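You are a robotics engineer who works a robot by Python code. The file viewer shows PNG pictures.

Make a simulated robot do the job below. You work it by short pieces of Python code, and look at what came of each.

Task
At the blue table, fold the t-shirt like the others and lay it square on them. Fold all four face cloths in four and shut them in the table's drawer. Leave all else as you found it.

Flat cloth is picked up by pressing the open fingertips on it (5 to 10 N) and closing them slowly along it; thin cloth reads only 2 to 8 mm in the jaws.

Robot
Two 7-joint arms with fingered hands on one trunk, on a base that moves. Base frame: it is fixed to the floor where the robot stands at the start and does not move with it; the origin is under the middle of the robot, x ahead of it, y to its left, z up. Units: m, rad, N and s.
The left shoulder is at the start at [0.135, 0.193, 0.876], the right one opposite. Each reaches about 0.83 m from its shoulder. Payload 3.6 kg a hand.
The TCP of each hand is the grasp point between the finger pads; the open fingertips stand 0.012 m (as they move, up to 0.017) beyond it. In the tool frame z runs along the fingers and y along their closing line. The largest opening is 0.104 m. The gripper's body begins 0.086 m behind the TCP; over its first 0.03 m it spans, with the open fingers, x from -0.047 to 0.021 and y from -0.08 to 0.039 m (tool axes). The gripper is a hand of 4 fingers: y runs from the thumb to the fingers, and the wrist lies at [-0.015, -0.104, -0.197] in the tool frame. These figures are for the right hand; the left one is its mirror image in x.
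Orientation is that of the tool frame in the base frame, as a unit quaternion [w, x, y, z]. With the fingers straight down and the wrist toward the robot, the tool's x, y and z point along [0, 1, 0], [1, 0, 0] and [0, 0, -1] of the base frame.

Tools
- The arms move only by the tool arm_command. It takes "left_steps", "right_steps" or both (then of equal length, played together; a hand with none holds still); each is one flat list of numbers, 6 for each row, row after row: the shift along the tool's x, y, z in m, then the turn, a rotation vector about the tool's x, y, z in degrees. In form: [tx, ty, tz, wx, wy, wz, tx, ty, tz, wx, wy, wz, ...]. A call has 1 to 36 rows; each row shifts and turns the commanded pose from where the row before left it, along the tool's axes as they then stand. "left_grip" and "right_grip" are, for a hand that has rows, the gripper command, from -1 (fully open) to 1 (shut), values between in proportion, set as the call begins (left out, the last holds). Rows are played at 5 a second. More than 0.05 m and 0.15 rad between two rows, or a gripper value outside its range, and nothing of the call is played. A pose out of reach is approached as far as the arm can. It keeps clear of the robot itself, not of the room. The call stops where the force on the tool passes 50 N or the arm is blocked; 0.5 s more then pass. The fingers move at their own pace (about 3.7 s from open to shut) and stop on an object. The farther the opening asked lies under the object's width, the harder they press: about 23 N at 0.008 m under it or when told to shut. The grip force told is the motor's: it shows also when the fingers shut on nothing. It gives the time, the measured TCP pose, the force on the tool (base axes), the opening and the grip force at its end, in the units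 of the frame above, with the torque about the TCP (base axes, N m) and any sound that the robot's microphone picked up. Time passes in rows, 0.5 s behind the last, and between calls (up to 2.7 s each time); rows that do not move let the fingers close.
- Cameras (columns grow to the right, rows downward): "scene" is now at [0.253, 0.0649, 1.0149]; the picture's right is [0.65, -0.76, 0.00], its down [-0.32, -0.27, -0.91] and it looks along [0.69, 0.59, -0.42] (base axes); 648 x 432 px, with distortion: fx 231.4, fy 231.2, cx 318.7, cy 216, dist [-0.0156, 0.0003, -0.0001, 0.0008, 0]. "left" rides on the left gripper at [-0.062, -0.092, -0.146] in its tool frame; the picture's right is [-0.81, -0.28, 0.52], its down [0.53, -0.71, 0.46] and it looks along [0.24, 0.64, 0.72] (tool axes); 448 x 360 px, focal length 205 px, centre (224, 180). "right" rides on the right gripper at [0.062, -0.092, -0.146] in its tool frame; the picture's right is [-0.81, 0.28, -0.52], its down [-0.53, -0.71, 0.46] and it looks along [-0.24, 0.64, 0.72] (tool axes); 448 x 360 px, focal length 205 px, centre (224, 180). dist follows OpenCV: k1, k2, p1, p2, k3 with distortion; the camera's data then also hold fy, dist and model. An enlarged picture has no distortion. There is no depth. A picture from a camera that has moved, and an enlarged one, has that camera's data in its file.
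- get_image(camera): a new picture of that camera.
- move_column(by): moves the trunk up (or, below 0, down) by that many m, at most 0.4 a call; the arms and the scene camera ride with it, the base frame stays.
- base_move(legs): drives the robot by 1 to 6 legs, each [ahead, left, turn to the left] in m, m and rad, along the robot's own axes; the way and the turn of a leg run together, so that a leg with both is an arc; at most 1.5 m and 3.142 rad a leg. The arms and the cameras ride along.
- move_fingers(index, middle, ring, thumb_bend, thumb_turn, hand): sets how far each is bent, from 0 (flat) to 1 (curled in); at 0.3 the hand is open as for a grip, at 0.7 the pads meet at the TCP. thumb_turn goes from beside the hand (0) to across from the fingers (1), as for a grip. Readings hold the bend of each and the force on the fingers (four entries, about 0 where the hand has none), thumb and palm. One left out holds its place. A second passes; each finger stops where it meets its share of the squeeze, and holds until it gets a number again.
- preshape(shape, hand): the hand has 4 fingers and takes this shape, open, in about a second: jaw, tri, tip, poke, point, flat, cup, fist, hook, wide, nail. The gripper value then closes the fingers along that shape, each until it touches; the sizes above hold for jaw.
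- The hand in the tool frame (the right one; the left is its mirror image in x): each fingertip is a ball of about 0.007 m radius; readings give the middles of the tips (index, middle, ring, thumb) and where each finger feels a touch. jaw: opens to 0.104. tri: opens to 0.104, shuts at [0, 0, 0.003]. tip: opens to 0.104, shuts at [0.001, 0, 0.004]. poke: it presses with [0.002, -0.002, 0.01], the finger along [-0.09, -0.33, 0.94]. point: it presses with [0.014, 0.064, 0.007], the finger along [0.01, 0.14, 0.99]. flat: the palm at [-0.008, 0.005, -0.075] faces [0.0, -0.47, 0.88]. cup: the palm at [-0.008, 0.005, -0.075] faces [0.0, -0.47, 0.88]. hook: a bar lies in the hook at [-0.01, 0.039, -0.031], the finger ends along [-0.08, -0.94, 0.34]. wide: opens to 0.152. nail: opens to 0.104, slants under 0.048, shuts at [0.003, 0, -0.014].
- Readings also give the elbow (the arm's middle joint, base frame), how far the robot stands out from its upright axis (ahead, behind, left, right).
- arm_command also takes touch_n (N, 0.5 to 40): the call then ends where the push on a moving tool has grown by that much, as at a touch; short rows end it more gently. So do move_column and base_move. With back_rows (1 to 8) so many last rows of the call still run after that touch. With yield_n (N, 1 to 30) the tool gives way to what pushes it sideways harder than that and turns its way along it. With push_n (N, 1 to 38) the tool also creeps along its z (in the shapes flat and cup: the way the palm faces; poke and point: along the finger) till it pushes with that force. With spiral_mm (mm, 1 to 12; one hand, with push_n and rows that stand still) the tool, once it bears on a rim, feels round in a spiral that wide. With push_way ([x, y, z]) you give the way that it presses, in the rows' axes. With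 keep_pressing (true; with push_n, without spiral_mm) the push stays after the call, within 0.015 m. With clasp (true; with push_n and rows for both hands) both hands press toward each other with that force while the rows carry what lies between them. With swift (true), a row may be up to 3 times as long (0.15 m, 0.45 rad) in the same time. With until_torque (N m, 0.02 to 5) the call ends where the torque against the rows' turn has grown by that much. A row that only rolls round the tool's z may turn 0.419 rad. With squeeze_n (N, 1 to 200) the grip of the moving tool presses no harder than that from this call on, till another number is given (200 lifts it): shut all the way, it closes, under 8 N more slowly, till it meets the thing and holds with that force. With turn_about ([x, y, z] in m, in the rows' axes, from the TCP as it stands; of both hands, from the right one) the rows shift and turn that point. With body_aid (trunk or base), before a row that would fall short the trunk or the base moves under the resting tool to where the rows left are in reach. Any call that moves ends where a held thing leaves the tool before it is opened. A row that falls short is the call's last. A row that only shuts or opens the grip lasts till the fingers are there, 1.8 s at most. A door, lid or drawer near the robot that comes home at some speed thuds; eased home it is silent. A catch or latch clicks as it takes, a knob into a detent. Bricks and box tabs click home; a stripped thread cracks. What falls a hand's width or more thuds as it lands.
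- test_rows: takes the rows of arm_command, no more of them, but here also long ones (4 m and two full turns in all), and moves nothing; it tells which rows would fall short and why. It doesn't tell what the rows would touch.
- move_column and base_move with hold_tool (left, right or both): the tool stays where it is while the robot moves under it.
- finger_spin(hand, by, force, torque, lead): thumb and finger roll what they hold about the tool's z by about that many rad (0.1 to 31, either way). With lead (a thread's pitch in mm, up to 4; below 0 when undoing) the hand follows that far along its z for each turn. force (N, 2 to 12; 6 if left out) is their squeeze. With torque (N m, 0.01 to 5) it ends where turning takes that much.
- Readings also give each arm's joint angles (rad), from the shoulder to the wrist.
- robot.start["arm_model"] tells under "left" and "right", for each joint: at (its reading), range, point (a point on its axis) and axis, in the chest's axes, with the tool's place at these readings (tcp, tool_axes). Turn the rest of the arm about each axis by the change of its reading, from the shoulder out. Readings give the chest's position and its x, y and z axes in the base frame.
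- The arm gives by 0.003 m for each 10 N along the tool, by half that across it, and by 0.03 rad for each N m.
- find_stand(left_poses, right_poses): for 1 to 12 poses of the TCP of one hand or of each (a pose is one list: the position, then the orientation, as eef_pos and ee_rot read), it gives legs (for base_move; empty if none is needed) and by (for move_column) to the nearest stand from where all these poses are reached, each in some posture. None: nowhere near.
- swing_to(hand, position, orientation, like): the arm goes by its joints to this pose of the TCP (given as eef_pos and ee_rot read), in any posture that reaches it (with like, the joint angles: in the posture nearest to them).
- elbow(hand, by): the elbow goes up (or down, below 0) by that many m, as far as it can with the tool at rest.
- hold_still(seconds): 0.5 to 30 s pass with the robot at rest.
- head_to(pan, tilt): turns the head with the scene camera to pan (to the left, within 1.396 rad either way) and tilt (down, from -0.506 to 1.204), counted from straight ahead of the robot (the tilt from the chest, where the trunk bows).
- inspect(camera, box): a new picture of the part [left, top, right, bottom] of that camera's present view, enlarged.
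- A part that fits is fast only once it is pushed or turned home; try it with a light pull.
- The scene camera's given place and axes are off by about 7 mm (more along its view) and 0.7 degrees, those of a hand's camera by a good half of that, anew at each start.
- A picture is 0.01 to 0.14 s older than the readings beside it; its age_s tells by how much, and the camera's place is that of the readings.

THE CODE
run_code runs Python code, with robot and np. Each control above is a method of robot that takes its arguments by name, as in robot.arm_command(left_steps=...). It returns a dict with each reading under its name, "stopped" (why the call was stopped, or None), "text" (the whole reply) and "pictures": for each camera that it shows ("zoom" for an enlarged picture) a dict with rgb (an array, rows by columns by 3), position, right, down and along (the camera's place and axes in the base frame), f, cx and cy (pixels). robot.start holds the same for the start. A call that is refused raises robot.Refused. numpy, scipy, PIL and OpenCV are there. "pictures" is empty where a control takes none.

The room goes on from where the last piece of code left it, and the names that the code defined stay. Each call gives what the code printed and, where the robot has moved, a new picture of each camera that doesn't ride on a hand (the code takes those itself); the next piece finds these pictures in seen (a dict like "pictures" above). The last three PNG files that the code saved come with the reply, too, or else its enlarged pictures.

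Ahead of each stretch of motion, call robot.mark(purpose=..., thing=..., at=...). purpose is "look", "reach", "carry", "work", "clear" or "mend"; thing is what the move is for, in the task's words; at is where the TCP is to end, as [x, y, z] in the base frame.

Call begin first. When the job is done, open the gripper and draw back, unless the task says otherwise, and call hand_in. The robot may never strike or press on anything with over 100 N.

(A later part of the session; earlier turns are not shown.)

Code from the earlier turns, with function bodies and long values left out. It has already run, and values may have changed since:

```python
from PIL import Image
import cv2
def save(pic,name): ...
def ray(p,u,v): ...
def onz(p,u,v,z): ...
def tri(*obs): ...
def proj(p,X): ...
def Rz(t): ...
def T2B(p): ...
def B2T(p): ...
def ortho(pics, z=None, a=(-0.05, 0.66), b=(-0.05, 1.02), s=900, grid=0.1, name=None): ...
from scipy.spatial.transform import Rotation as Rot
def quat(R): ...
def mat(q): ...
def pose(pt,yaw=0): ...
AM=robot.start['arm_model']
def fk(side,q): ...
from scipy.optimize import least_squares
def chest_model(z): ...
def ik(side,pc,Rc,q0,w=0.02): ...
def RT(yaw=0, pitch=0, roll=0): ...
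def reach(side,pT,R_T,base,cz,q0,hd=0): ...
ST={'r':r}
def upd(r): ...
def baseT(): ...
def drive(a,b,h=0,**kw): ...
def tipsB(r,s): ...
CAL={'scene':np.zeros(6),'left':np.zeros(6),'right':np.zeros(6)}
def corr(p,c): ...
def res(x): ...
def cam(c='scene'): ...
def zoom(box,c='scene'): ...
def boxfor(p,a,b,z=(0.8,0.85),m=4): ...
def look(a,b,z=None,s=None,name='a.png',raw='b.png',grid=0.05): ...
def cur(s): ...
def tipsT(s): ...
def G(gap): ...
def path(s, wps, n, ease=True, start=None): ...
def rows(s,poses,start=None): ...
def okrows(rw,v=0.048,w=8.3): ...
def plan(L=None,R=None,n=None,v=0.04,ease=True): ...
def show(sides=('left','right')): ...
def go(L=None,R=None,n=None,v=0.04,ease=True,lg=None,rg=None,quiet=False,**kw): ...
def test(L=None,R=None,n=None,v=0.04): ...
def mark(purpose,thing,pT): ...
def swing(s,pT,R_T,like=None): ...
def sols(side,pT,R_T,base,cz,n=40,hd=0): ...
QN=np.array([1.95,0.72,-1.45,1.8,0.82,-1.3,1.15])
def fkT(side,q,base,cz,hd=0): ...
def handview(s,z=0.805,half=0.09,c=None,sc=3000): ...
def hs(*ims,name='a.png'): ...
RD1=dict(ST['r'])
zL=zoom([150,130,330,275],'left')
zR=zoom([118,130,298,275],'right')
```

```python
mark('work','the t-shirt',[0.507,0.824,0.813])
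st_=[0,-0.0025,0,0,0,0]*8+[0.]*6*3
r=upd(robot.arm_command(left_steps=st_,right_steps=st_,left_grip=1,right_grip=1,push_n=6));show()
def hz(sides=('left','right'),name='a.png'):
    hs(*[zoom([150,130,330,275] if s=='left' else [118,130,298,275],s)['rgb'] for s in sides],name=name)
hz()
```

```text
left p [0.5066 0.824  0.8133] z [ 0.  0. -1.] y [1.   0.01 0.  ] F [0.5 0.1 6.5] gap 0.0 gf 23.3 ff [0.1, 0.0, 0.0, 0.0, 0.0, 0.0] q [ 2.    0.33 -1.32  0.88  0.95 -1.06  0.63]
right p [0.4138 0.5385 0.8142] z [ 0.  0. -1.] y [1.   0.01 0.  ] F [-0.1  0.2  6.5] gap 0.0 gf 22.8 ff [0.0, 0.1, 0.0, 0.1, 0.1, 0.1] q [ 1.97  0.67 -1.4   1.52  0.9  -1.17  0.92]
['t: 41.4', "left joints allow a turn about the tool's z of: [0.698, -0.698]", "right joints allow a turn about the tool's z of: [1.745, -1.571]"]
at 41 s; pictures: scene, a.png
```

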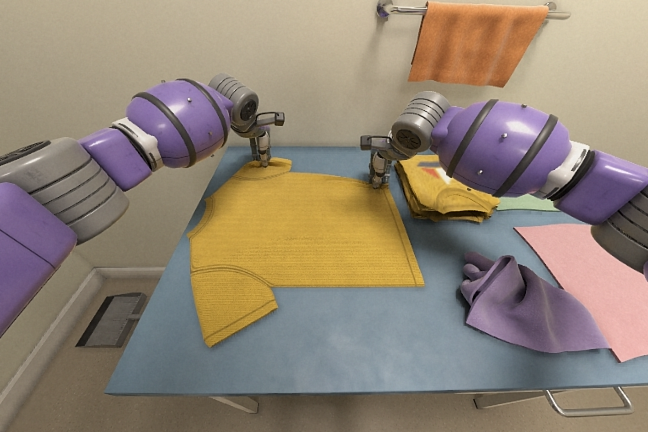

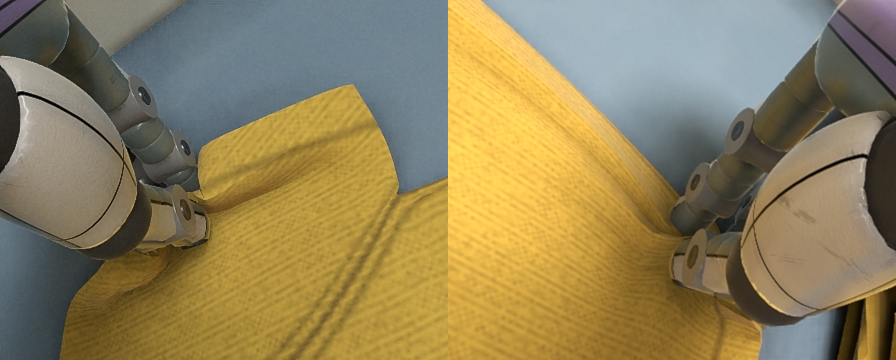

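```python
mark('work','the t-shirt',[0.49,0.824,0.86])
r=go([([0.497,0.824,0.858],RT(0))],[([0.410,0.5385,0.845],RT(0))],n=5)
hz();save(zoom([200,110,440,270]),'b.png')
```

```text
left p [0.4972 0.8246 0.8542] z [-0.  0. -1.] y [ 1. -0. -0.] F [ 0.1 -0.2 -0.4] gap 0.0 gf 22.3 ff [0.1, 0.0, 0.0, 0.1, 0.0, 0.1] q [ 2.04  0.38 -1.29  0.99  0.96 -1.16  0.64]
right p [0.4105 0.5381 0.8404] z [ 0.  0. -1.] y [ 1. -0.  0.] F [-0.2  0.4 -0.3] gap 0.0 gf 23.2 ff [0.0, 0.0, 0.1, 0.1, 0.0, 0.0] q [ 2.    0.68 -1.37  1.56  0.93 -1.24  0.92]
['t: 42.8', "left joints allow a turn about the tool's z of: [0.698, -0.873]", "right joints allow a turn about the tool's z of: [1.745, -1.571]"]
at 43 s; pictures: scene, a.png, b.png
```

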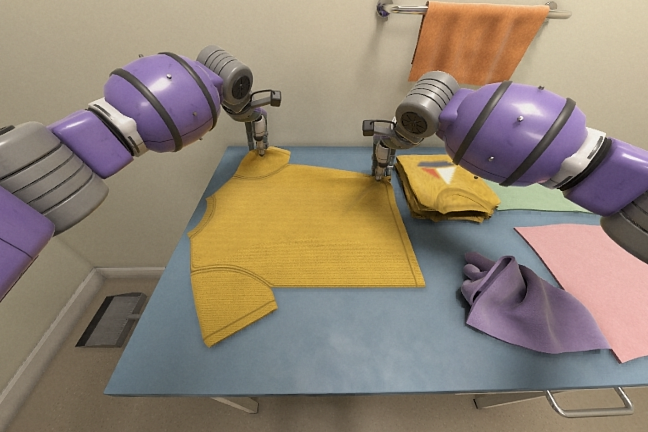

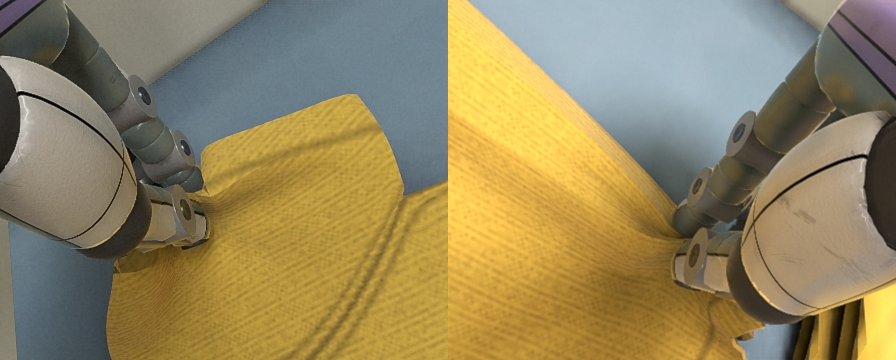

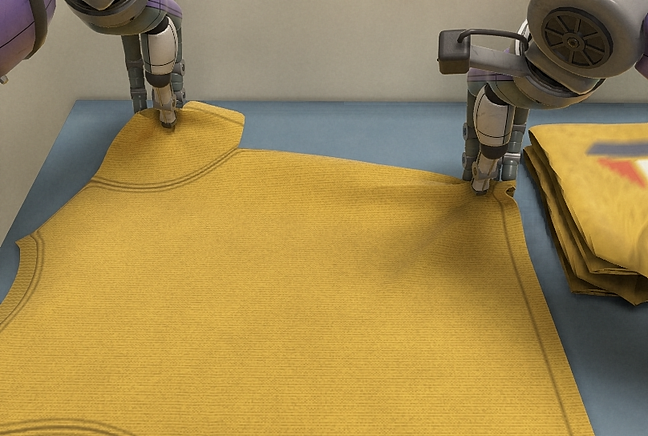

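```python
mark('work','the t-shirt',[0.285,0.824,0.83])
Lp=[([0.45,0.824,0.890],RT(0,8),1),([0.39,0.824,0.900],RT(0,16),2),([0.33,0.824,0.875],RT(0,24),3),([0.285,0.824,0.832],RT(0,30),4)]
Rp=[([0.402,0.5385,0.848],RT(0,8),1),([0.388,0.5385,0.850],RT(0,16),2),([0.372,0.5385,0.843],RT(0,24),3),([0.360,0.5385,0.828],RT(0,30),4)]
test(Lp,Rp,n=16)
r=go(Lp,Rp,n=16)
hz();save(zoom([170,130,450,330]),'b.png')
```

```text
every row is in reach
left fingertips at the last pose, as now bent (base frame): [[0.701, 1.061, 0.83], [0.693, 1.075, 0.83], [0.683, 1.089, 0.831], [0.689, 1.062, 0.825]]
right fingertips at the last pose, as now bent (base frame): [[0.878, 0.838, 0.826], [0.883, 0.82, 0.826], [0.886, 0.806, 0.828], [0.869, 0.828, 0.821]]
left p [0.2848 0.8243 0.8317] z [ 0.5  -0.01 -0.87] y [0.87 0.   0.5 ] F [0.1 0.1 0.2] gap 0.0 gf 22.7 ff [0.1, 0.0, 0.0, 0.1, 0.1, 0.0] q [ 1.7   0.94 -1.47  2.37  0.   -1.42  1.52]
right p [0.3594 0.5382 0.8288] z [ 0.49 -0.   -0.87] y [0.87 0.   0.49] F [-0.   0.2  0.2] gap 0.0 gf 22.5 ff [0.0, 0.0, 0.1, 0.0, 0.0, 0.1] q [ 1.74  0.92 -1.42  2.1   0.1  -1.18  1.44]
['t: 46.7', "left joints allow a turn about the tool's z of: [1.396, -0.698]", "right joints allow a turn about the tool's z of: [1.745, -1.047]"]
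at 47 s; pictures: scene, a.png, b.png
```

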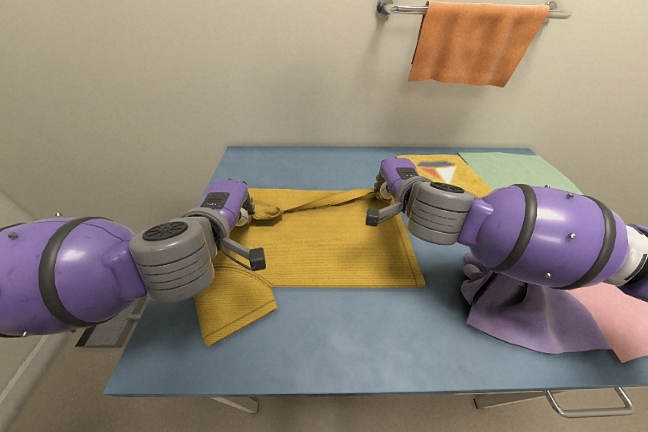

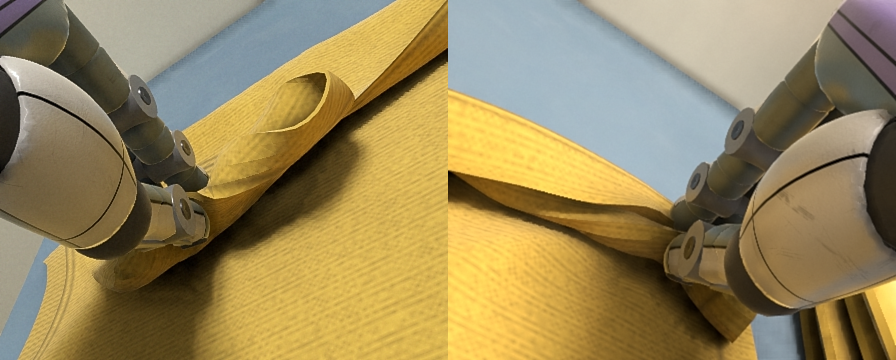

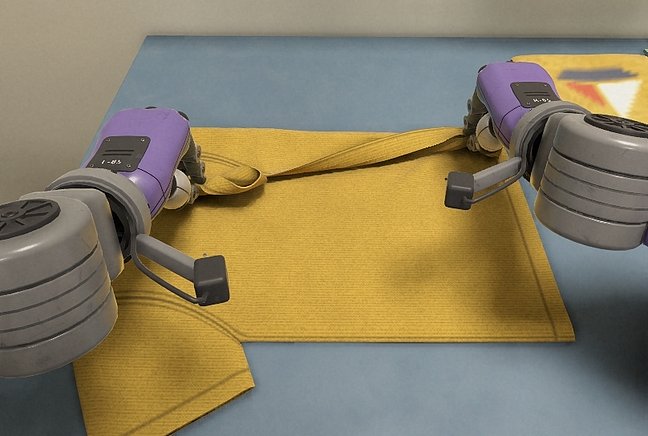

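```python
zz=look((0.1,0.5),(0.46,0.98),z=0.807,raw=None)
hs(handview('left',half=0.12,sc=2200,z=0.807),handview('right',half=0.12,sc=2200,z=0.807),name='b.png')
```

```text
at 47 s; pictures: a.png, b.png
```

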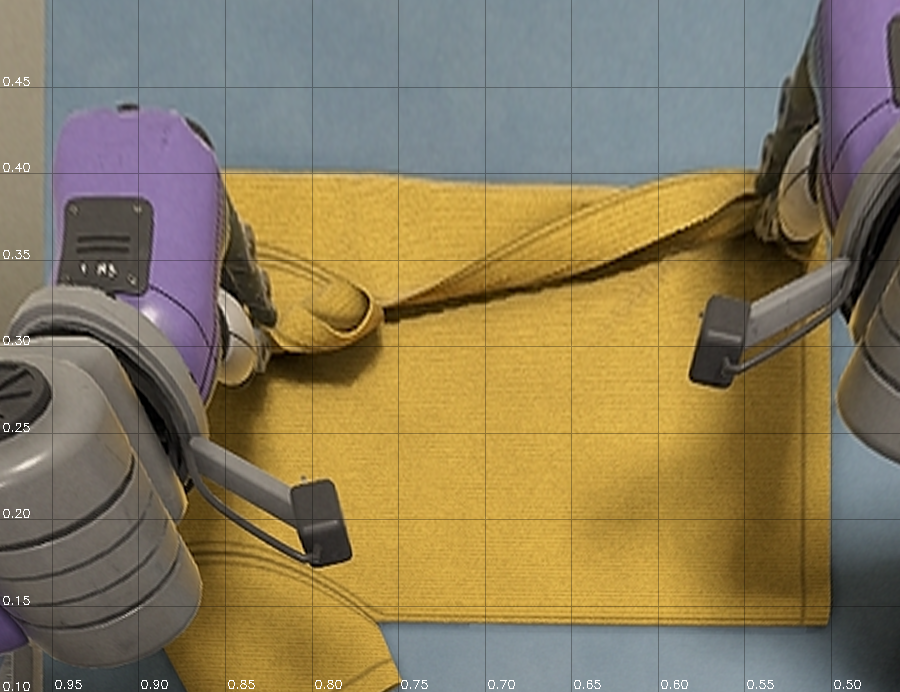

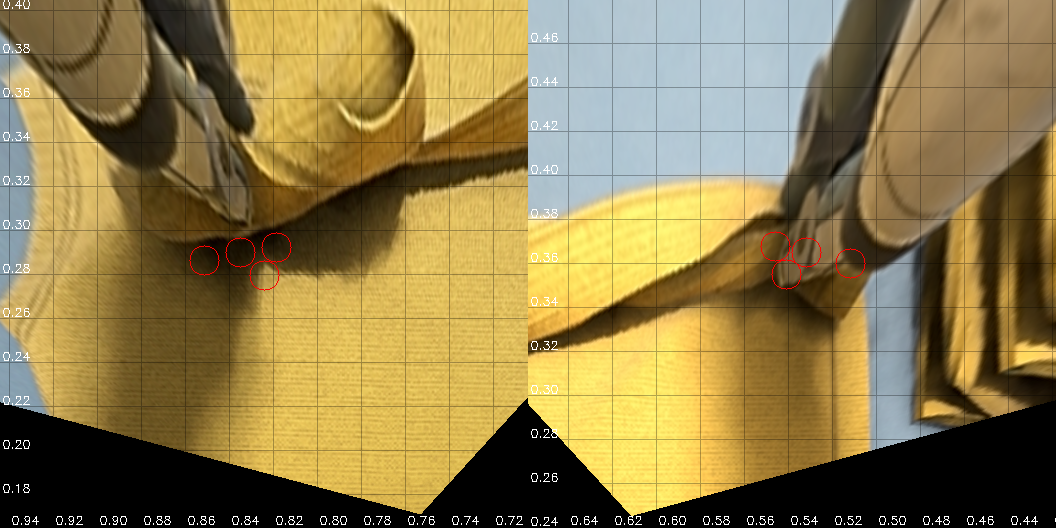

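```python
mark('work','the t-shirt',[0.24,0.824,0.83])
Lp=[([0.272,0.824,0.831],RT(0,18),1),([0.252,0.824,0.830],RT(0,6),2)]
Rp=[([0.347,0.5385,0.829],RT(0,18),1),([0.327,0.5385,0.829],RT(0,6),2)]
r=go(Lp,Rp,n=9,ease=False,lg=G(0.032),rg=G(0.032))
hz();save(zoom([170,130,450,330]),'b.png')
```

```text
left p [0.2518 0.824  0.8303] z [ 0.11 -0.   -0.99] y [ 0.99 -0.    0.11] F [ 0.   0.  -0.2] gap 0.032 gf 0.1 ff [0.0, 0.0, 0.0, 0.1, 0.1, 0.0] q [ 1.84  0.91 -1.35  2.32  0.65 -1.51  1.36]
right p [0.327  0.5392 0.8286] z [ 0.11  0.   -0.99] y [0.99 0.   0.11] F [ 0.3 -0.1  0. ] gap 0.0319 gf 0.0 ff [0.0, 0.0, 0.0, 0.0, 0.0, 0.0] q [ 1.91  0.89 -1.39  2.03  0.71 -1.3   1.2 ]
['t: 49.1', "left joints allow a turn about the tool's z of: [4.189, -1.571]", "right joints allow a turn about the tool's z of: [2.094, -3.665]"]
at 49 s; pictures: scene, a.png, b.png
```

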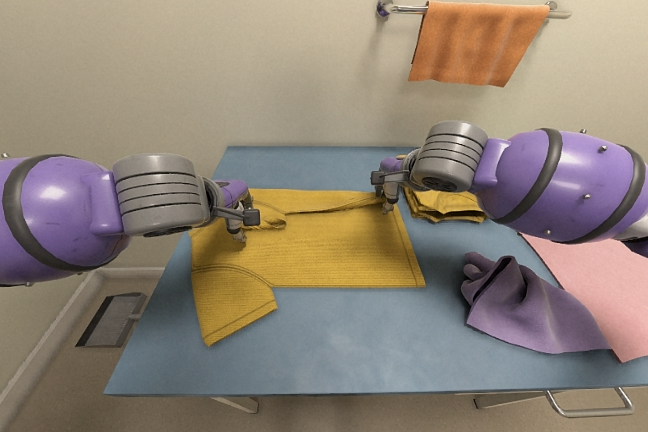

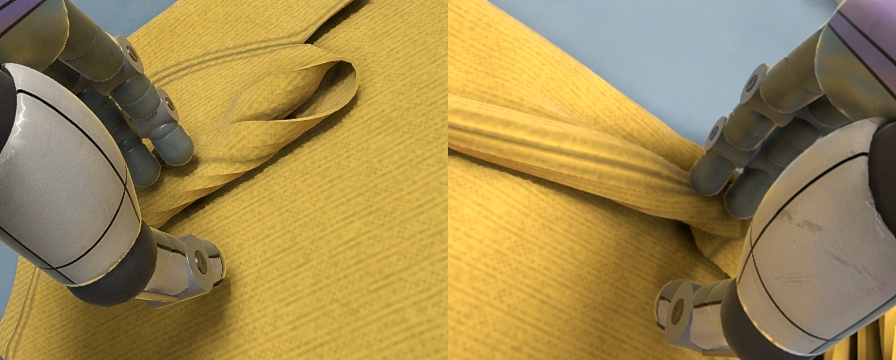

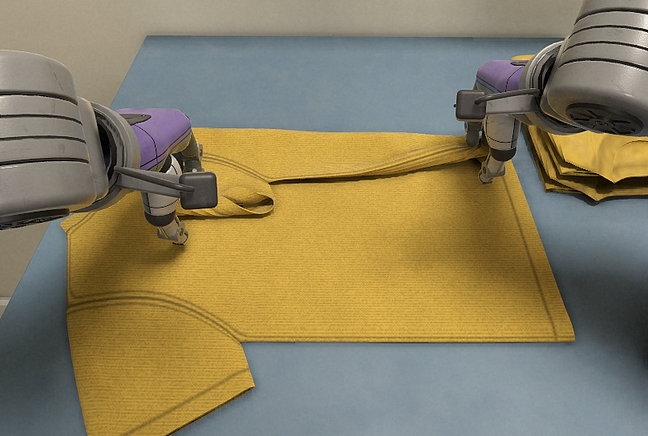

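```python
Lp=[([0.235,0.824,0.8235],RT(0,0),1),([0.200,0.824,0.8235],RT(0,0),3)]
Rp=[([0.310,0.5385,0.823],RT(0,0),1),([0.272,0.5385,0.823],RT(0,0),3)]
r=go(Lp,Rp,n=7,ease=False)
hz();save(zoom([170,130,450,330]),'b.png')
```

```text
left p [0.2006 0.8243 0.8235] z [ 0.  0. -1.] y [ 1. -0.  0.] F [0.2 0.2 0. ] gap 0.032 gf 0.0 ff [0.1, 0.0, 0.0, 0.0, 0.1, 0.1] q [ 1.82  0.94 -1.34  2.44  0.74 -1.6   1.41]
right p [0.2721 0.5378 0.8238] z [-0.  0. -1.] y [ 1.  0. -0.] F [0.4 0.2 0. ] gap 0.0319 gf 0.2 ff [0.0, 0.1, 0.0, 0.0, 0.1, 0.0] q [ 1.92  0.95 -1.39  2.17  0.82 -1.4   1.24]
['t: 50.9', "left joints allow a turn about the tool's z of: [4.363, -1.396]", "right joints allow a turn about the tool's z of: [1.92, -3.84]"]
at 51 s; pictures: scene, a.png, b.png
```

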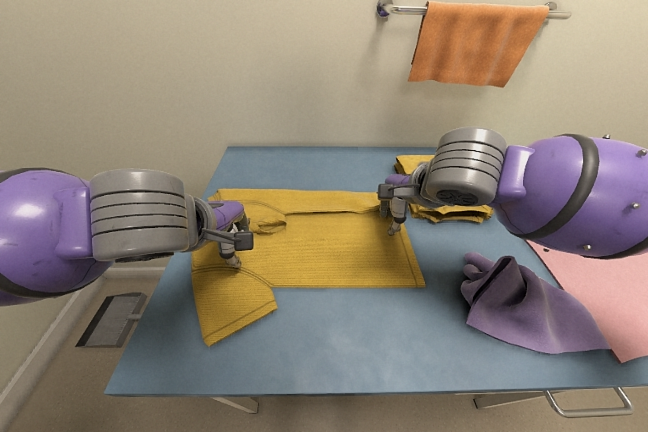

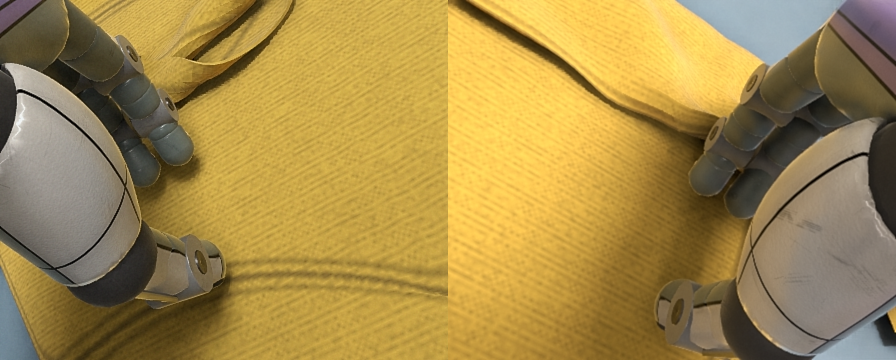

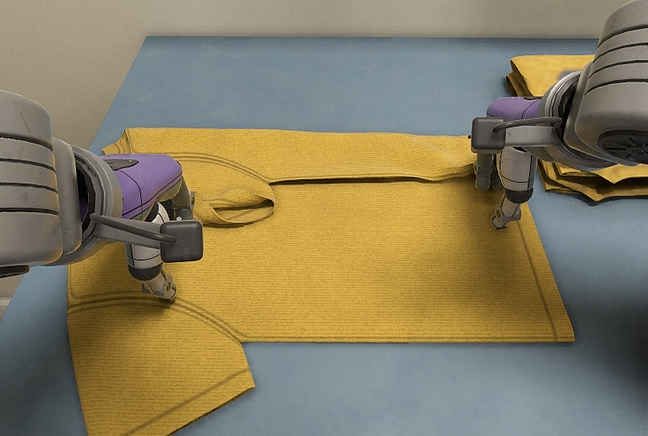

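```python
mark('reach','the t-shirt',[0.08,0.826,0.86])
r=go([([0.203,0.826,0.875],RT(0))],[([0.29,0.5385,0.875],RT(0))],n=4,lg=G(0.028),rg=G(0.028))
r=drive(-0.372,0.695);show()
zz=look((0.0,0.45),(0.46,0.98),z=0.806,raw=None)
hs(handview('left',half=0.09),handview('right',half=0.09),name='b.png')
```

```text
left p [0.2029 0.8255 0.8753] z [-0.  0. -1.] y [ 1. -0. -0.] F [ 0.   0.1 -0.2] gap 0.0291 gf 0.0 ff [0.0, 0.0, 0.0, 0.1, 0.1, 0.0] q [ 1.94  0.93 -1.25  2.43  0.94 -1.67  1.38]
right p [0.2903 0.5384 0.8749] z [-0.01  0.   -1.  ] y [ 1.    0.   -0.01] F [-0.3  0.  -0.1] gap 0.0285 gf 0.1 ff [0.1, 0.1, 0.0, 0.0, 0.1, 0.0] q [ 2.01  0.91 -1.32  2.1   0.96 -1.46  1.16]
['t: 52.2', "left joints allow a turn about the tool's z of: [4.189, -1.571]", "right joints allow a turn about the tool's z of: [2.094, -3.665]"]
base [-0.3801  0.6945 -0.0016]
left p [0.075  0.8266 0.8753] z [-0.  0. -1.] y [ 1.  0. -0.] F [-0.1  0.3  0.1] gap 0.0291 gf 0.2 ff [0.1, 0.0, 0.0, 0.0, 0.1, 0.0] q [ 1.94  0.93 -1.25  2.43  0.93 -1.67  1.38]
right p [0.1632 0.5401 0.8753] z [-0.  0. -1.] y [ 1. -0. -0.] F [-0.1  0.3  0. ] gap 0.0286 gf 0.0 ff [0.0, 0.0, 0.0, 0.0, 0.0, 0.0] q [ 2.01  0.91 -1.32  2.1   0.95 -1.47  1.17]
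['t: 53.8']
at 54 s; pictures: scene, a.png, b.png
```

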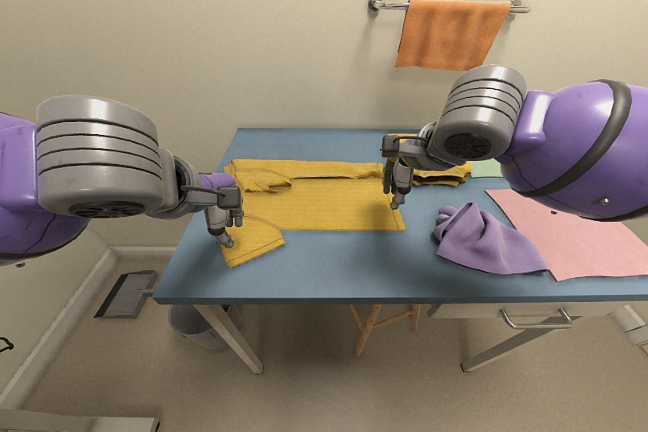

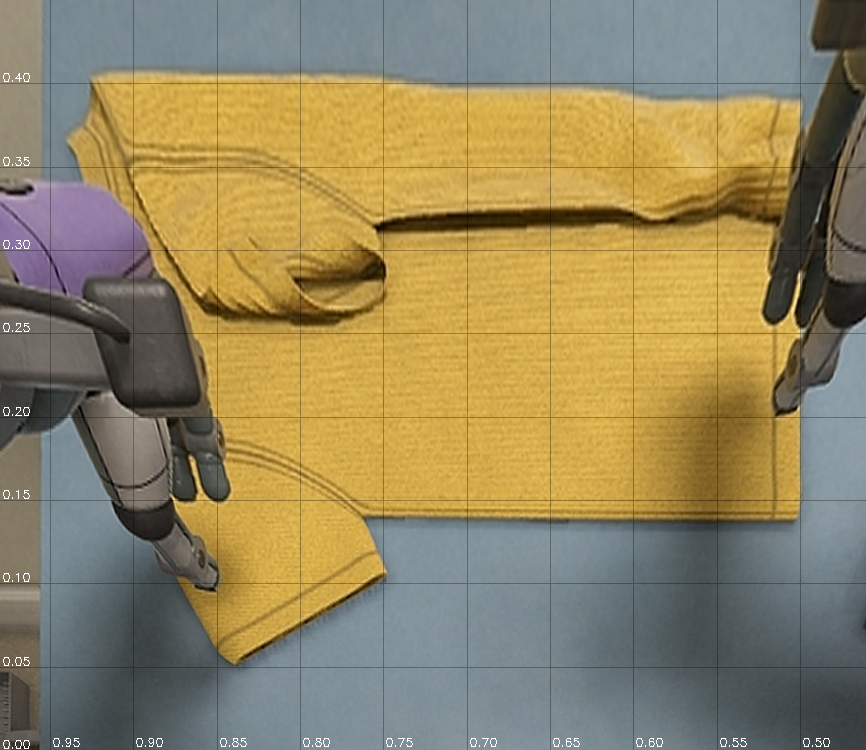

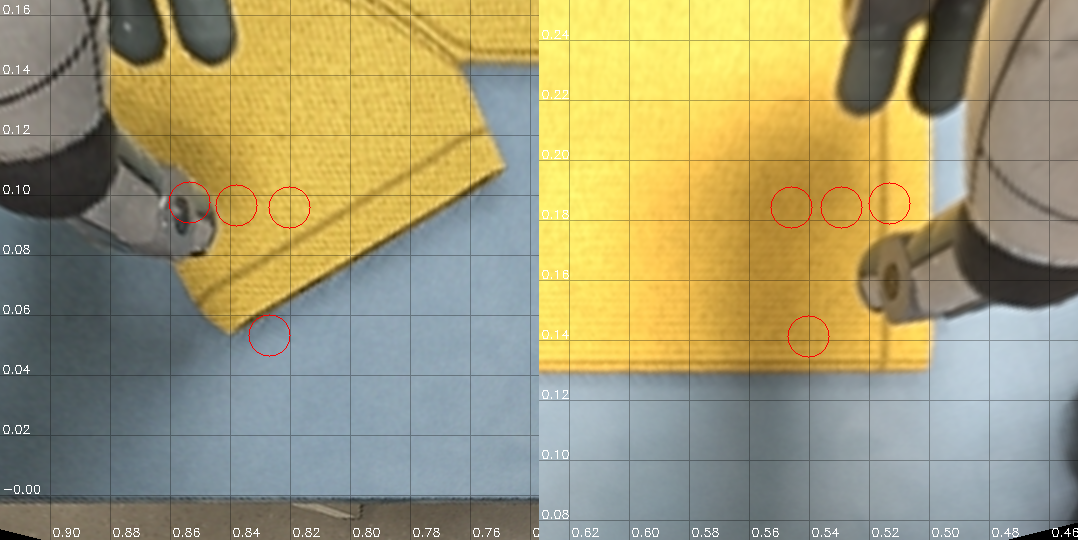

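```python
pr_=cam('right')
uv_corner=proj(pr_,T2B([0.130,0.4995,0.805]))[0]; uv_edge=proj(pr_,T2B([0.0,0.5,0.8]))[0]
tp=tipsB(RD1,'right');print(proj(zR,tp),proj(zL,tipsB(RD1,'left')))
def res2(c):
    return np.r_[c[:3]/0.006,c[3:]/0.004,(proj(corr(pr_,c),T2B([0.139,0.500,0.805]))[0]-uv_corner)/1.0,((proj(corr(zR,c),tp[:2])-[[264,168],[298,187]])/3).ravel()]
s2=least_squares(res2,np.zeros(6));print(s2.x,s2.fun.round(1));CAL['right']=s2.x
Lp=[([0.088,0.830,0.818],RT(0))];Rp=[([0.168,0.5375,0.818],RT(0))]
r=go(Lp,Rp,n=5)
r=upd(robot.arm_command(left_steps=[0.]*6*4,right_steps=[0.]*6*4,push_n=6));show()
hz()
```

```text
[[265.9779 155.7289]
 [300.0069 177.0534]
 [335.5462 190.6201]
 [234.5144 297.2401]] [[180.8056 144.1997]
 [145.3654 167.7906]
 [104.7495 182.0526]
 [211.0474 285.8337]]
[ 0.0045  0.0012 -0.0007  0.0011 -0.0034  0.0074] [ 0.7  0.2 -0.1  0.3 -0.8  1.8  0.5 -1.2 -0.5  0.  -0.   1. ]
left p [0.0878 0.83   0.8172] z [-0.  0. -1.] y [ 1.  0. -0.] F [-0.3  0.  -0.3] gap 0.0291 gf 0.0 ff [0.0, 0.1, 0.0, 0.0, 0.1, 0.0] q [ 1.81  0.94 -1.33  2.38  0.74 -1.56  1.36]
right p [0.1683 0.5378 0.8177] z [-0.  0. -1.] y [ 1. -0. -0.] F [-0.1 -0.3 -0.2] gap 0.0286 gf 0.1 ff [0.1, 0.1, 0.0, 0.1, 0.1, 0.0] q [ 1.89  0.91 -1.37  2.07  0.81 -1.37  1.19]
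['t: 55.2', "left joints allow a turn about the tool's z of: [4.189, -1.571]", "right joints allow a turn about the tool's z of: [2.094, -3.665]"]
left p [0.0882 0.8297 0.8129] z [ 0.  0. -1.] y [1. 0. 0.] F [-0.5  0.4  6.7] gap 0.0287 gf 0.1 ff [0.1, 0.0, 0.0, 0.0, 0.0, 0.0] q [ 1.79  0.94 -1.34  2.37  0.72 -1.55  1.37]
right p [0.1686 0.5379 0.8133] z [ 0.01  0.   -1.  ] y [ 1.   -0.    0.01] F [-0.2 -0.2  5.9] gap 0.0277 gf 0.0 ff [0.0, 0.0, 0.0, 0.1, 0.0, 0.0] q [ 1.88  0.91 -1.37  2.07  0.79 -1.36  1.19]
['t: 56.5', "left joints allow a turn about the tool's z of: [4.189, -1.571]", "right joints allow a turn about the tool's z of: [2.094, -3.665]"]
at 56 s; pictures: scene, a.png
```

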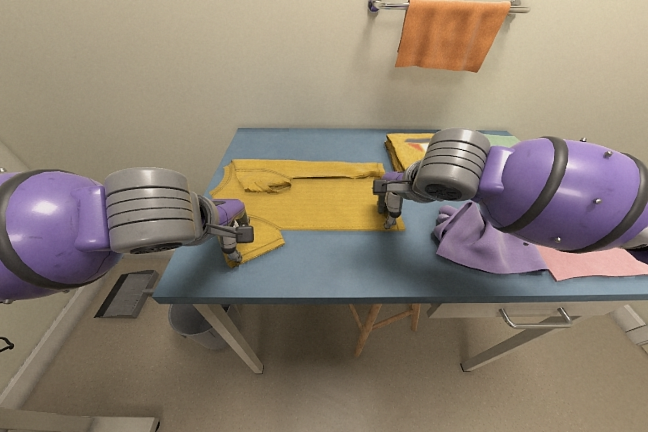

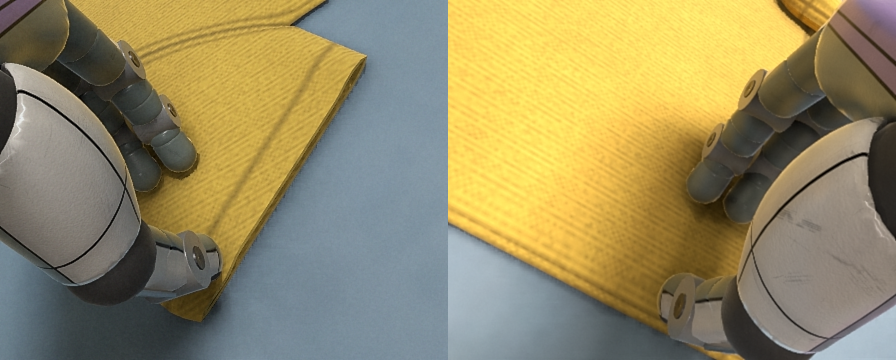

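```python
mark('work','the t-shirt',[0.11,0.83,0.855])
st_=[0,0.0024,0,0,0,0]*6+[0.]*6*3
r=upd(robot.arm_command(left_steps=st_,right_steps=st_,left_grip=1,right_grip=1,push_n=6));show()
r=go([([0.115,0.830,0.860],RT(0))],[([0.187,0.538,0.845],RT(0))],n=5)
hz();save(zoom([170,110,450,300]),'b.png')
```

```text
left p [0.1023 0.8291 0.8129] z [ 0. -0. -1.] y [ 1. -0.  0.] F [-0.7  0.2  4.9] gap 0.0 gf 23.4 ff [0.0, 0.0, 0.0, 0.0, 0.0, 0.0] q [ 1.8   0.92 -1.33  2.32  0.73 -1.52  1.34]
right p [0.182  0.5379 0.8132] z [ 0.  0. -1.] y [ 1. -0.  0.] F [-1.5  0.2  4.7] gap 0.0 gf 23.0 ff [0.0, 0.0, 0.0, 0.0, 0.0, 0.1] q [ 1.88  0.88 -1.36  2.01  0.81 -1.35  1.16]
['t: 58.7', "left joints allow a turn about the tool's z of: [4.189, -1.571]", "right joints allow a turn about the tool's z of: [2.094, -3.665]"]
left p [0.1148 0.8302 0.8572] z [-0.  0. -1.] y [ 1. -0. -0.] F [ 0.2  0.1 -0.3] gap 0.0 gf 23.1 ff [0.0, 0.0, 0.0, 0.0, 0.1, 0.1] q [ 1.88  0.91 -1.25  2.29  0.87 -1.58  1.28]
right p [0.1873 0.5374 0.8422] z [-0.  0. -1.] y [ 1.  0. -0.] F [-0.5  0.4 -0.2] gap 0.0 gf 22.7 ff [0.0, 0.0, 0.1, 0.0, 0.0, 0.1] q [ 1.93  0.88 -1.32  2.    0.88 -1.39  1.12]
['t: 60.1', "left joints allow a turn about the tool's z of: [4.014, -1.745]", "right joints allow a turn about the tool's z of: [2.269, -3.491]"]
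at 60 s; pictures: scene, a.png, b.png
```

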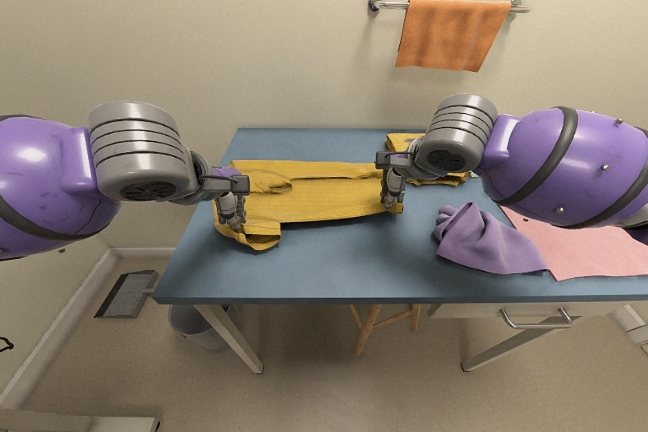

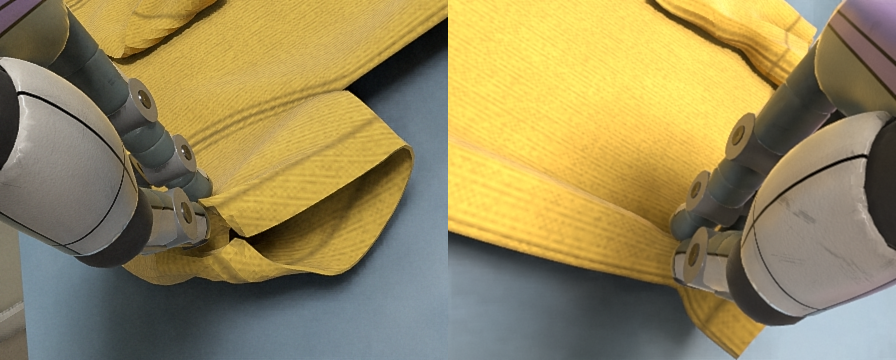

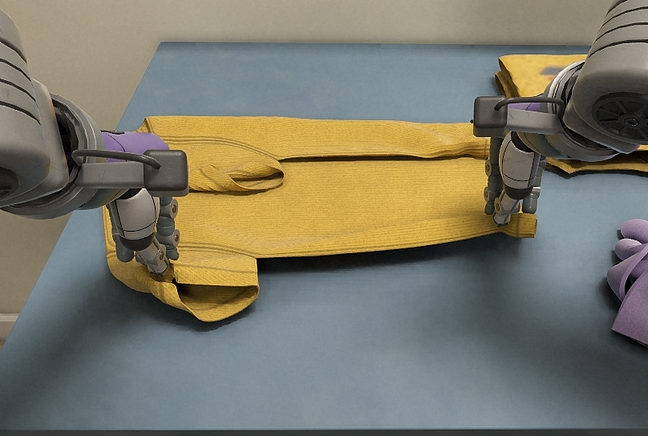

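```python
mark('work','the t-shirt',[0.338,0.83,0.835])
Lp=[([0.160,0.830,0.893],RT(0,-4),1),([0.225,0.830,0.903],RT(0,-8),2),([0.290,0.830,0.880],RT(0,-10),3),([0.338,0.830,0.838],RT(0,-10),4)]
Rp=[([0.197,0.538,0.850],RT(0,-6),1),([0.212,0.538,0.852],RT(0,-12),2),([0.228,0.538,0.844],RT(0,-18),3),([0.240,0.538,0.829],RT(0,-22),4)]
test(Lp,Rp,n=16)
r=go(Lp,Rp,n=16)
hz();zz=look((0.1,0.45),(0.46,0.98),z=0.807,name='c.png')
```

```text
every row is in reach
left fingertips at the last pose, as now bent (base frame): [[0.745, 1.086, 0.834], [0.735, 1.103, 0.836], [0.729, 1.117, 0.838], [0.731, 1.088, 0.837]]
right fingertips at the last pose, as now bent (base frame): [[0.763, 0.789, 0.824], [0.769, 0.774, 0.825], [0.775, 0.758, 0.829], [0.757, 0.78, 0.829]]
left p [0.3383 0.8313 0.8383] z [-0.17 -0.   -0.99] y [ 0.99  0.   -0.17] F [-0.4 -0.4  0. ] gap 0.0 gf 22.3 ff [0.0, 0.0, 0.1, 0.0, 0.0, 0.0] q [ 2.02  0.37 -1.24  0.96  1.04 -1.3   0.57]
right p [0.2396 0.5379 0.8281] z [-0.37 -0.01 -0.93] y [ 0.93 -0.   -0.37] F [-0.6  0.1 -0.1] gap 0.0 gf 23.1 ff [0.0, 0.0, 0.0, 0.1, 0.0, 0.0] q [ 2.    0.58 -1.3   1.35  1.21 -1.51  0.73]
['t: 63.9', "left joints allow a turn about the tool's z of: [0.698, -0.873]", "right joints allow a turn about the tool's z of: [1.396, -1.222]"]
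at 64 s; pictures: scene, a.png, c.png, b.png
```

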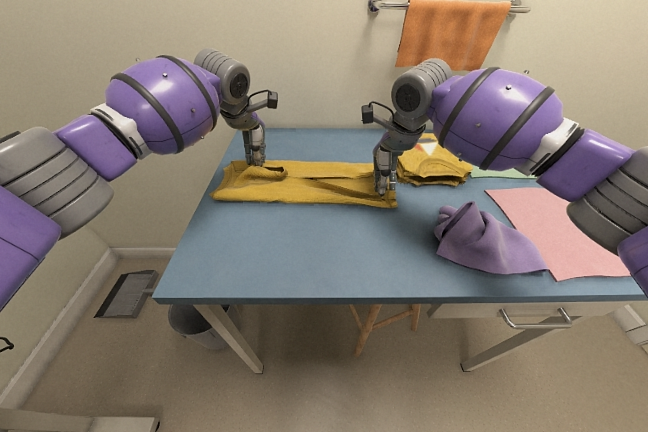

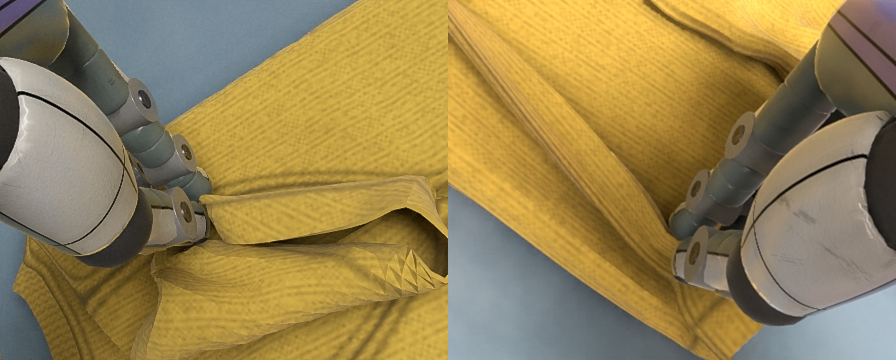

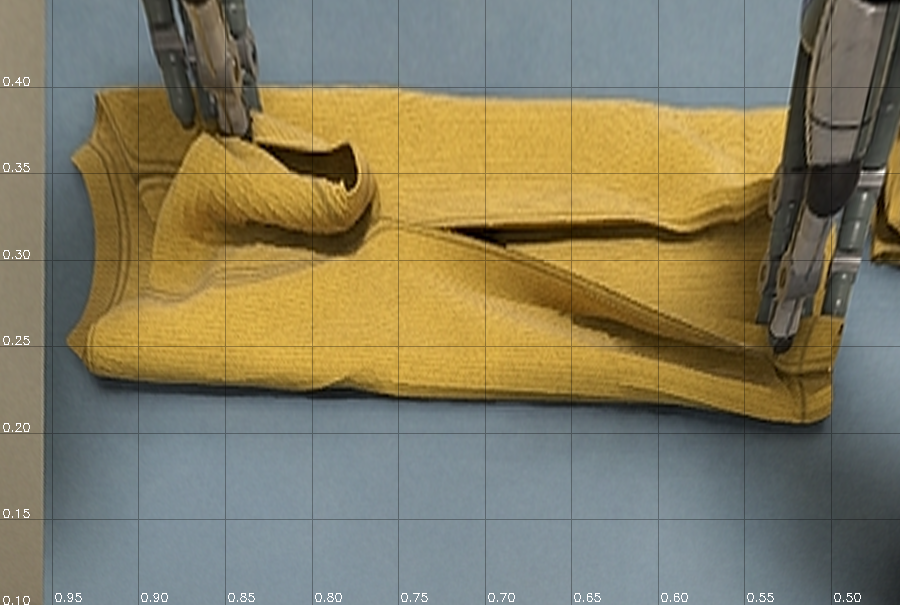

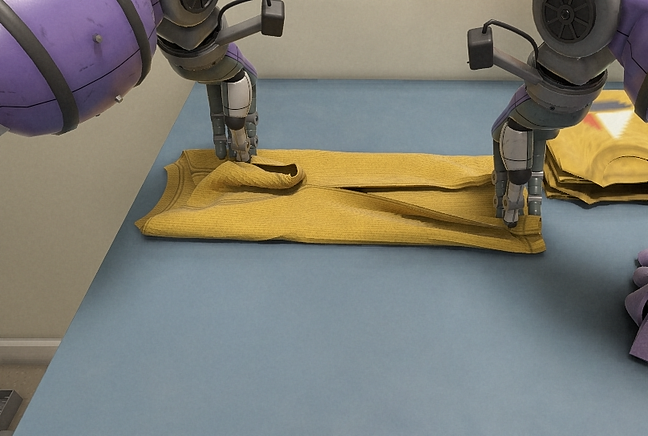

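```python
Lp=[([0.350,0.830,0.838],RT(0,-3),1),([0.366,0.830,0.838],RT(0,4),2),([0.392,0.830,0.838],RT(0,8),3.3)]
Rp=[([0.254,0.536,0.828],RT(0,-10),1),([0.276,0.534,0.827],RT(0,3),2),([0.335,0.534,0.8265],RT(0,8),3.3)]
test(Lp,Rp,n=15)
r=go(Lp,Rp,n=15,ease=False,lg=G(0.03),rg=G(0.03))
hz();zz=look((0.1,0.45),(0.46,0.98),z=0.807,name='c.png')
```

```text
every row is in reach
left fingertips at the last pose, as now bent (base frame): [[0.796, 1.107, 0.834], [0.785, 1.123, 0.836], [0.779, 1.137, 0.838], [0.783, 1.109, 0.834]]
right fingertips at the last pose, as now bent (base frame): [[0.854, 0.824, 0.823], [0.86, 0.809, 0.824], [0.864, 0.792, 0.826], [0.848, 0.815, 0.823]]
left p [0.3921 0.8302 0.8378] z [ 0.13  0.   -0.99] y [0.99 0.   0.13] F [-0.1  0.1  0. ] gap 0.0301 gf 0.2 ff [0.1, 0.0, 0.0, 0.0, 0.0, 0.0] q [ 1.98  0.39 -1.28  1.    0.83 -1.01  0.7 ]
right p [0.3361 0.5344 0.8262] z [ 0.14  0.   -0.99] y [0.99 0.   0.14] F [-0.4 -0.2 -0.2] gap 0.0317 gf 0.0 ff [0.0, 0.0, 0.0, 0.0, 0.0, 0.1] q [ 1.94  0.62 -1.34  1.4   0.78 -1.06  0.89]
['t: 69.0', "left joints allow a turn about the tool's z of: [0.698, -0.873]", "right joints allow a turn about the tool's z of: [1.571, -1.396]"]
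at 69 s; pictures: scene, a.png, c.png, b.png
```

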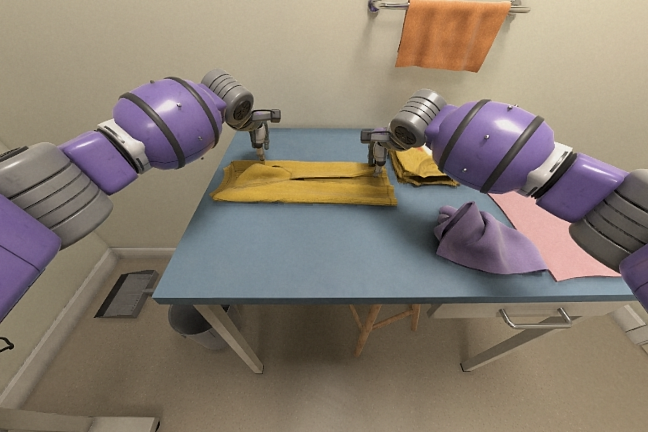

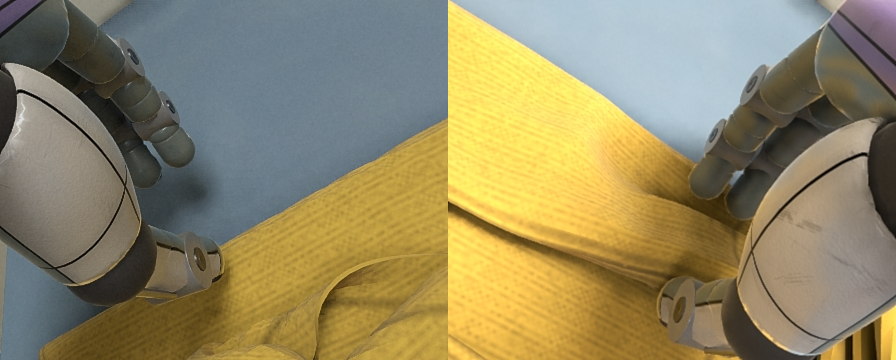

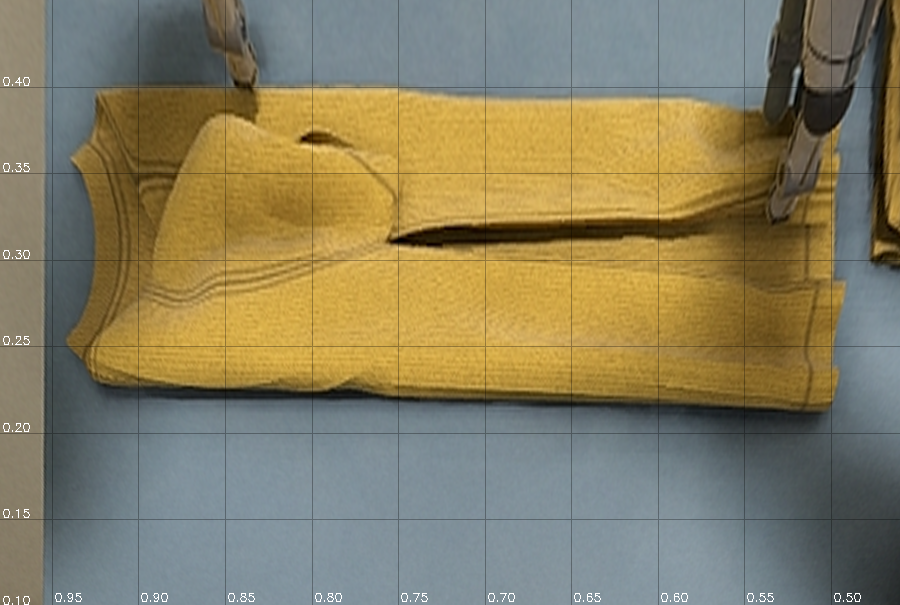

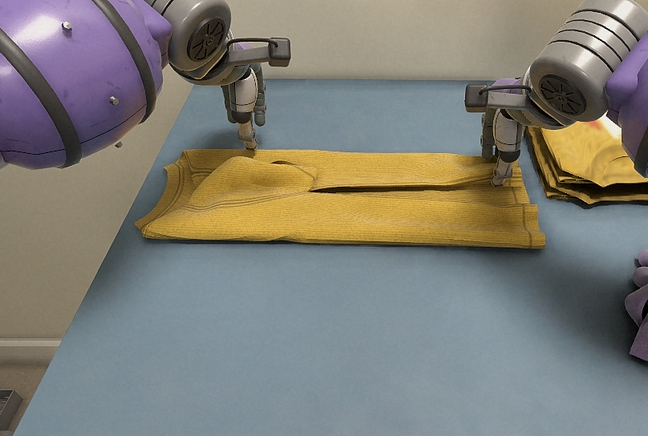

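```python
def margin(side,q):
    rg=np.array(AM[side]['range']);return float(np.minimum(q-rg[:,0],rg[:,1]-q).min())
def ik2(side,pc,Rc,q0,qn=QN,k=0.15,iters=25):
    # IK with a pull toward mid-range posture
    rg=np.array(AM[side]['range']);lo=rg[:,0]+0.03;hi=rg[:,1]-0.03;q=np.clip(np.array(q0,float),lo,hi)
    for it in range(iters):
        p,R,pts,axs=fk(side,q);e=np.r_[pc-p,0.2*Rot.from_matrix(Rc@R.T).as_rotvec()]
        J=np.vstack([np.cross(axs,p-pts).T,0.2*axs.T]);Jp=J.T@np.linalg.inv(J@J.T+1e-4*np.eye(6))
        g=k*(qn-q)*np.array([1,1,1,0,.2,.2,.2])+0.6*(np.maximum(0,lo+0.35-q)-np.maximum(0,q-hi+0.35))
        dq=Jp@e+(np.eye(7)-Jp@J)@g
        q=np.clip(q+dq*min(1,0.4/max(1e-9,np.abs(dq).max())),lo,hi)
    return ik(side,pc,Rc,q)
def reach2(side,pT,R_T,base,cz,q0,hd=0,iters=12):
    c0,C=chest_model(cz);Hh=Rz(hd);B=np.array([base[0],base[1],0])
    pc=C.T@(Hh.T@(np.array(pT)-B)-c0);Rc=C.T@Hh.T@R_T
    q,e,pts=ik2(side,pc,Rc,q0,iters=iters)
    return q,e,B+(c0+pts@C.T)@Hh.T
def evalseq(side,seq,base,cz,hd=0,q0=None,verbose=False):
    q=QN.copy() if q0 is None else np.array(q0);worst=9;out=[]
    for p,R in seq:
        q,e,pts=reach2(side,p,R,base,cz,q,hd);m=min(margin(side,q),q[3]-0.35) if e<2e-3 else -e*10;worst=min(worst,m);out.append((q,pts))
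        if verbose: print('  ',side,np.round(p,2),'m %.2f'%m,q.round(2),'el',pts[3].round(2),'wr',pts[5].round(2))
    return worst,out
import time;t0=time.time()
Ls=[([0.232,0.52,0.813],RT(70)),([0.232,0.72,0.93],RT(70,-5)),([0.232,0.91,0.84],RT(70,-10)),([0.232,0.96,0.84],RT(70,5))]
Rs=[([0.372,0.52,0.813],RT(105)),([0.372,0.72,0.93],RT(105,-5)),([0.372,0.91,0.84],RT(105,-10)),([0.372,0.96,0.84],RT(105,5))]
out=[]
for hd in (20,35,50):
  for a in (-0.2,-0.26):
    for b in (0.42,0.5,0.58,0.66):
      for cz in (1.07,1.17):
        out.append((round(evalseq('left',Ls,(a,b),cz,np.radians(hd))[0],2),round(evalseq('right',Rs,(a,b),cz,np.radians(hd))[0],2),hd,a,b,cz))
out.sort(key=lambda t:-min(t[:2]));print(*out[:14],sep='\n');print(time.time()-t0)
```

```text
(np.float64(-0.31), np.float64(-0.2), 20, -0.2, 0.58, 1.07)
(np.float64(-0.38), np.float64(-0.21), 35, -0.2, 0.5, 1.07)
(np.float64(-0.26), np.float64(-0.48), 20, -0.2, 0.58, 1.17)
(np.float64(-0.48), np.float64(-0.28), 50, -0.2, 0.42, 1.07)
(np.float64(-0.39), np.float64(-0.49), 20, -0.26, 0.58, 1.07)
(np.float64(-0.54), np.float64(-0.54), 35, -0.26, 0.5, 1.07)
(np.float64(-0.29), np.float64(-0.6), 35, -0.2, 0.5, 1.17)
(0.08, np.float64(-0.64), 20, -0.2, 0.5, 1.07)
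(np.float64(-0.5), np.float64(-0.69), 50, -0.2, 0.42, 1.17)
(0.07, np.float64(-0.71), 35, -0.2, 0.42, 1.07)
(np.float64(-0.8), np.float64(-0.16), 35, -0.2, 0.58, 1.17)
(np.float64(-0.84), np.float64(0.48), 20, -0.2, 0.66, 1.07)
(np.float64(-0.85), np.float64(-0.05), 20, -0.2, 0.66, 1.17)
(np.float64(-0.9), np.float64(0.53), 35, -0.2, 0.58, 1.07)
3.858242988586426
at 69 s; pictures: none, as the robot has not moved
```

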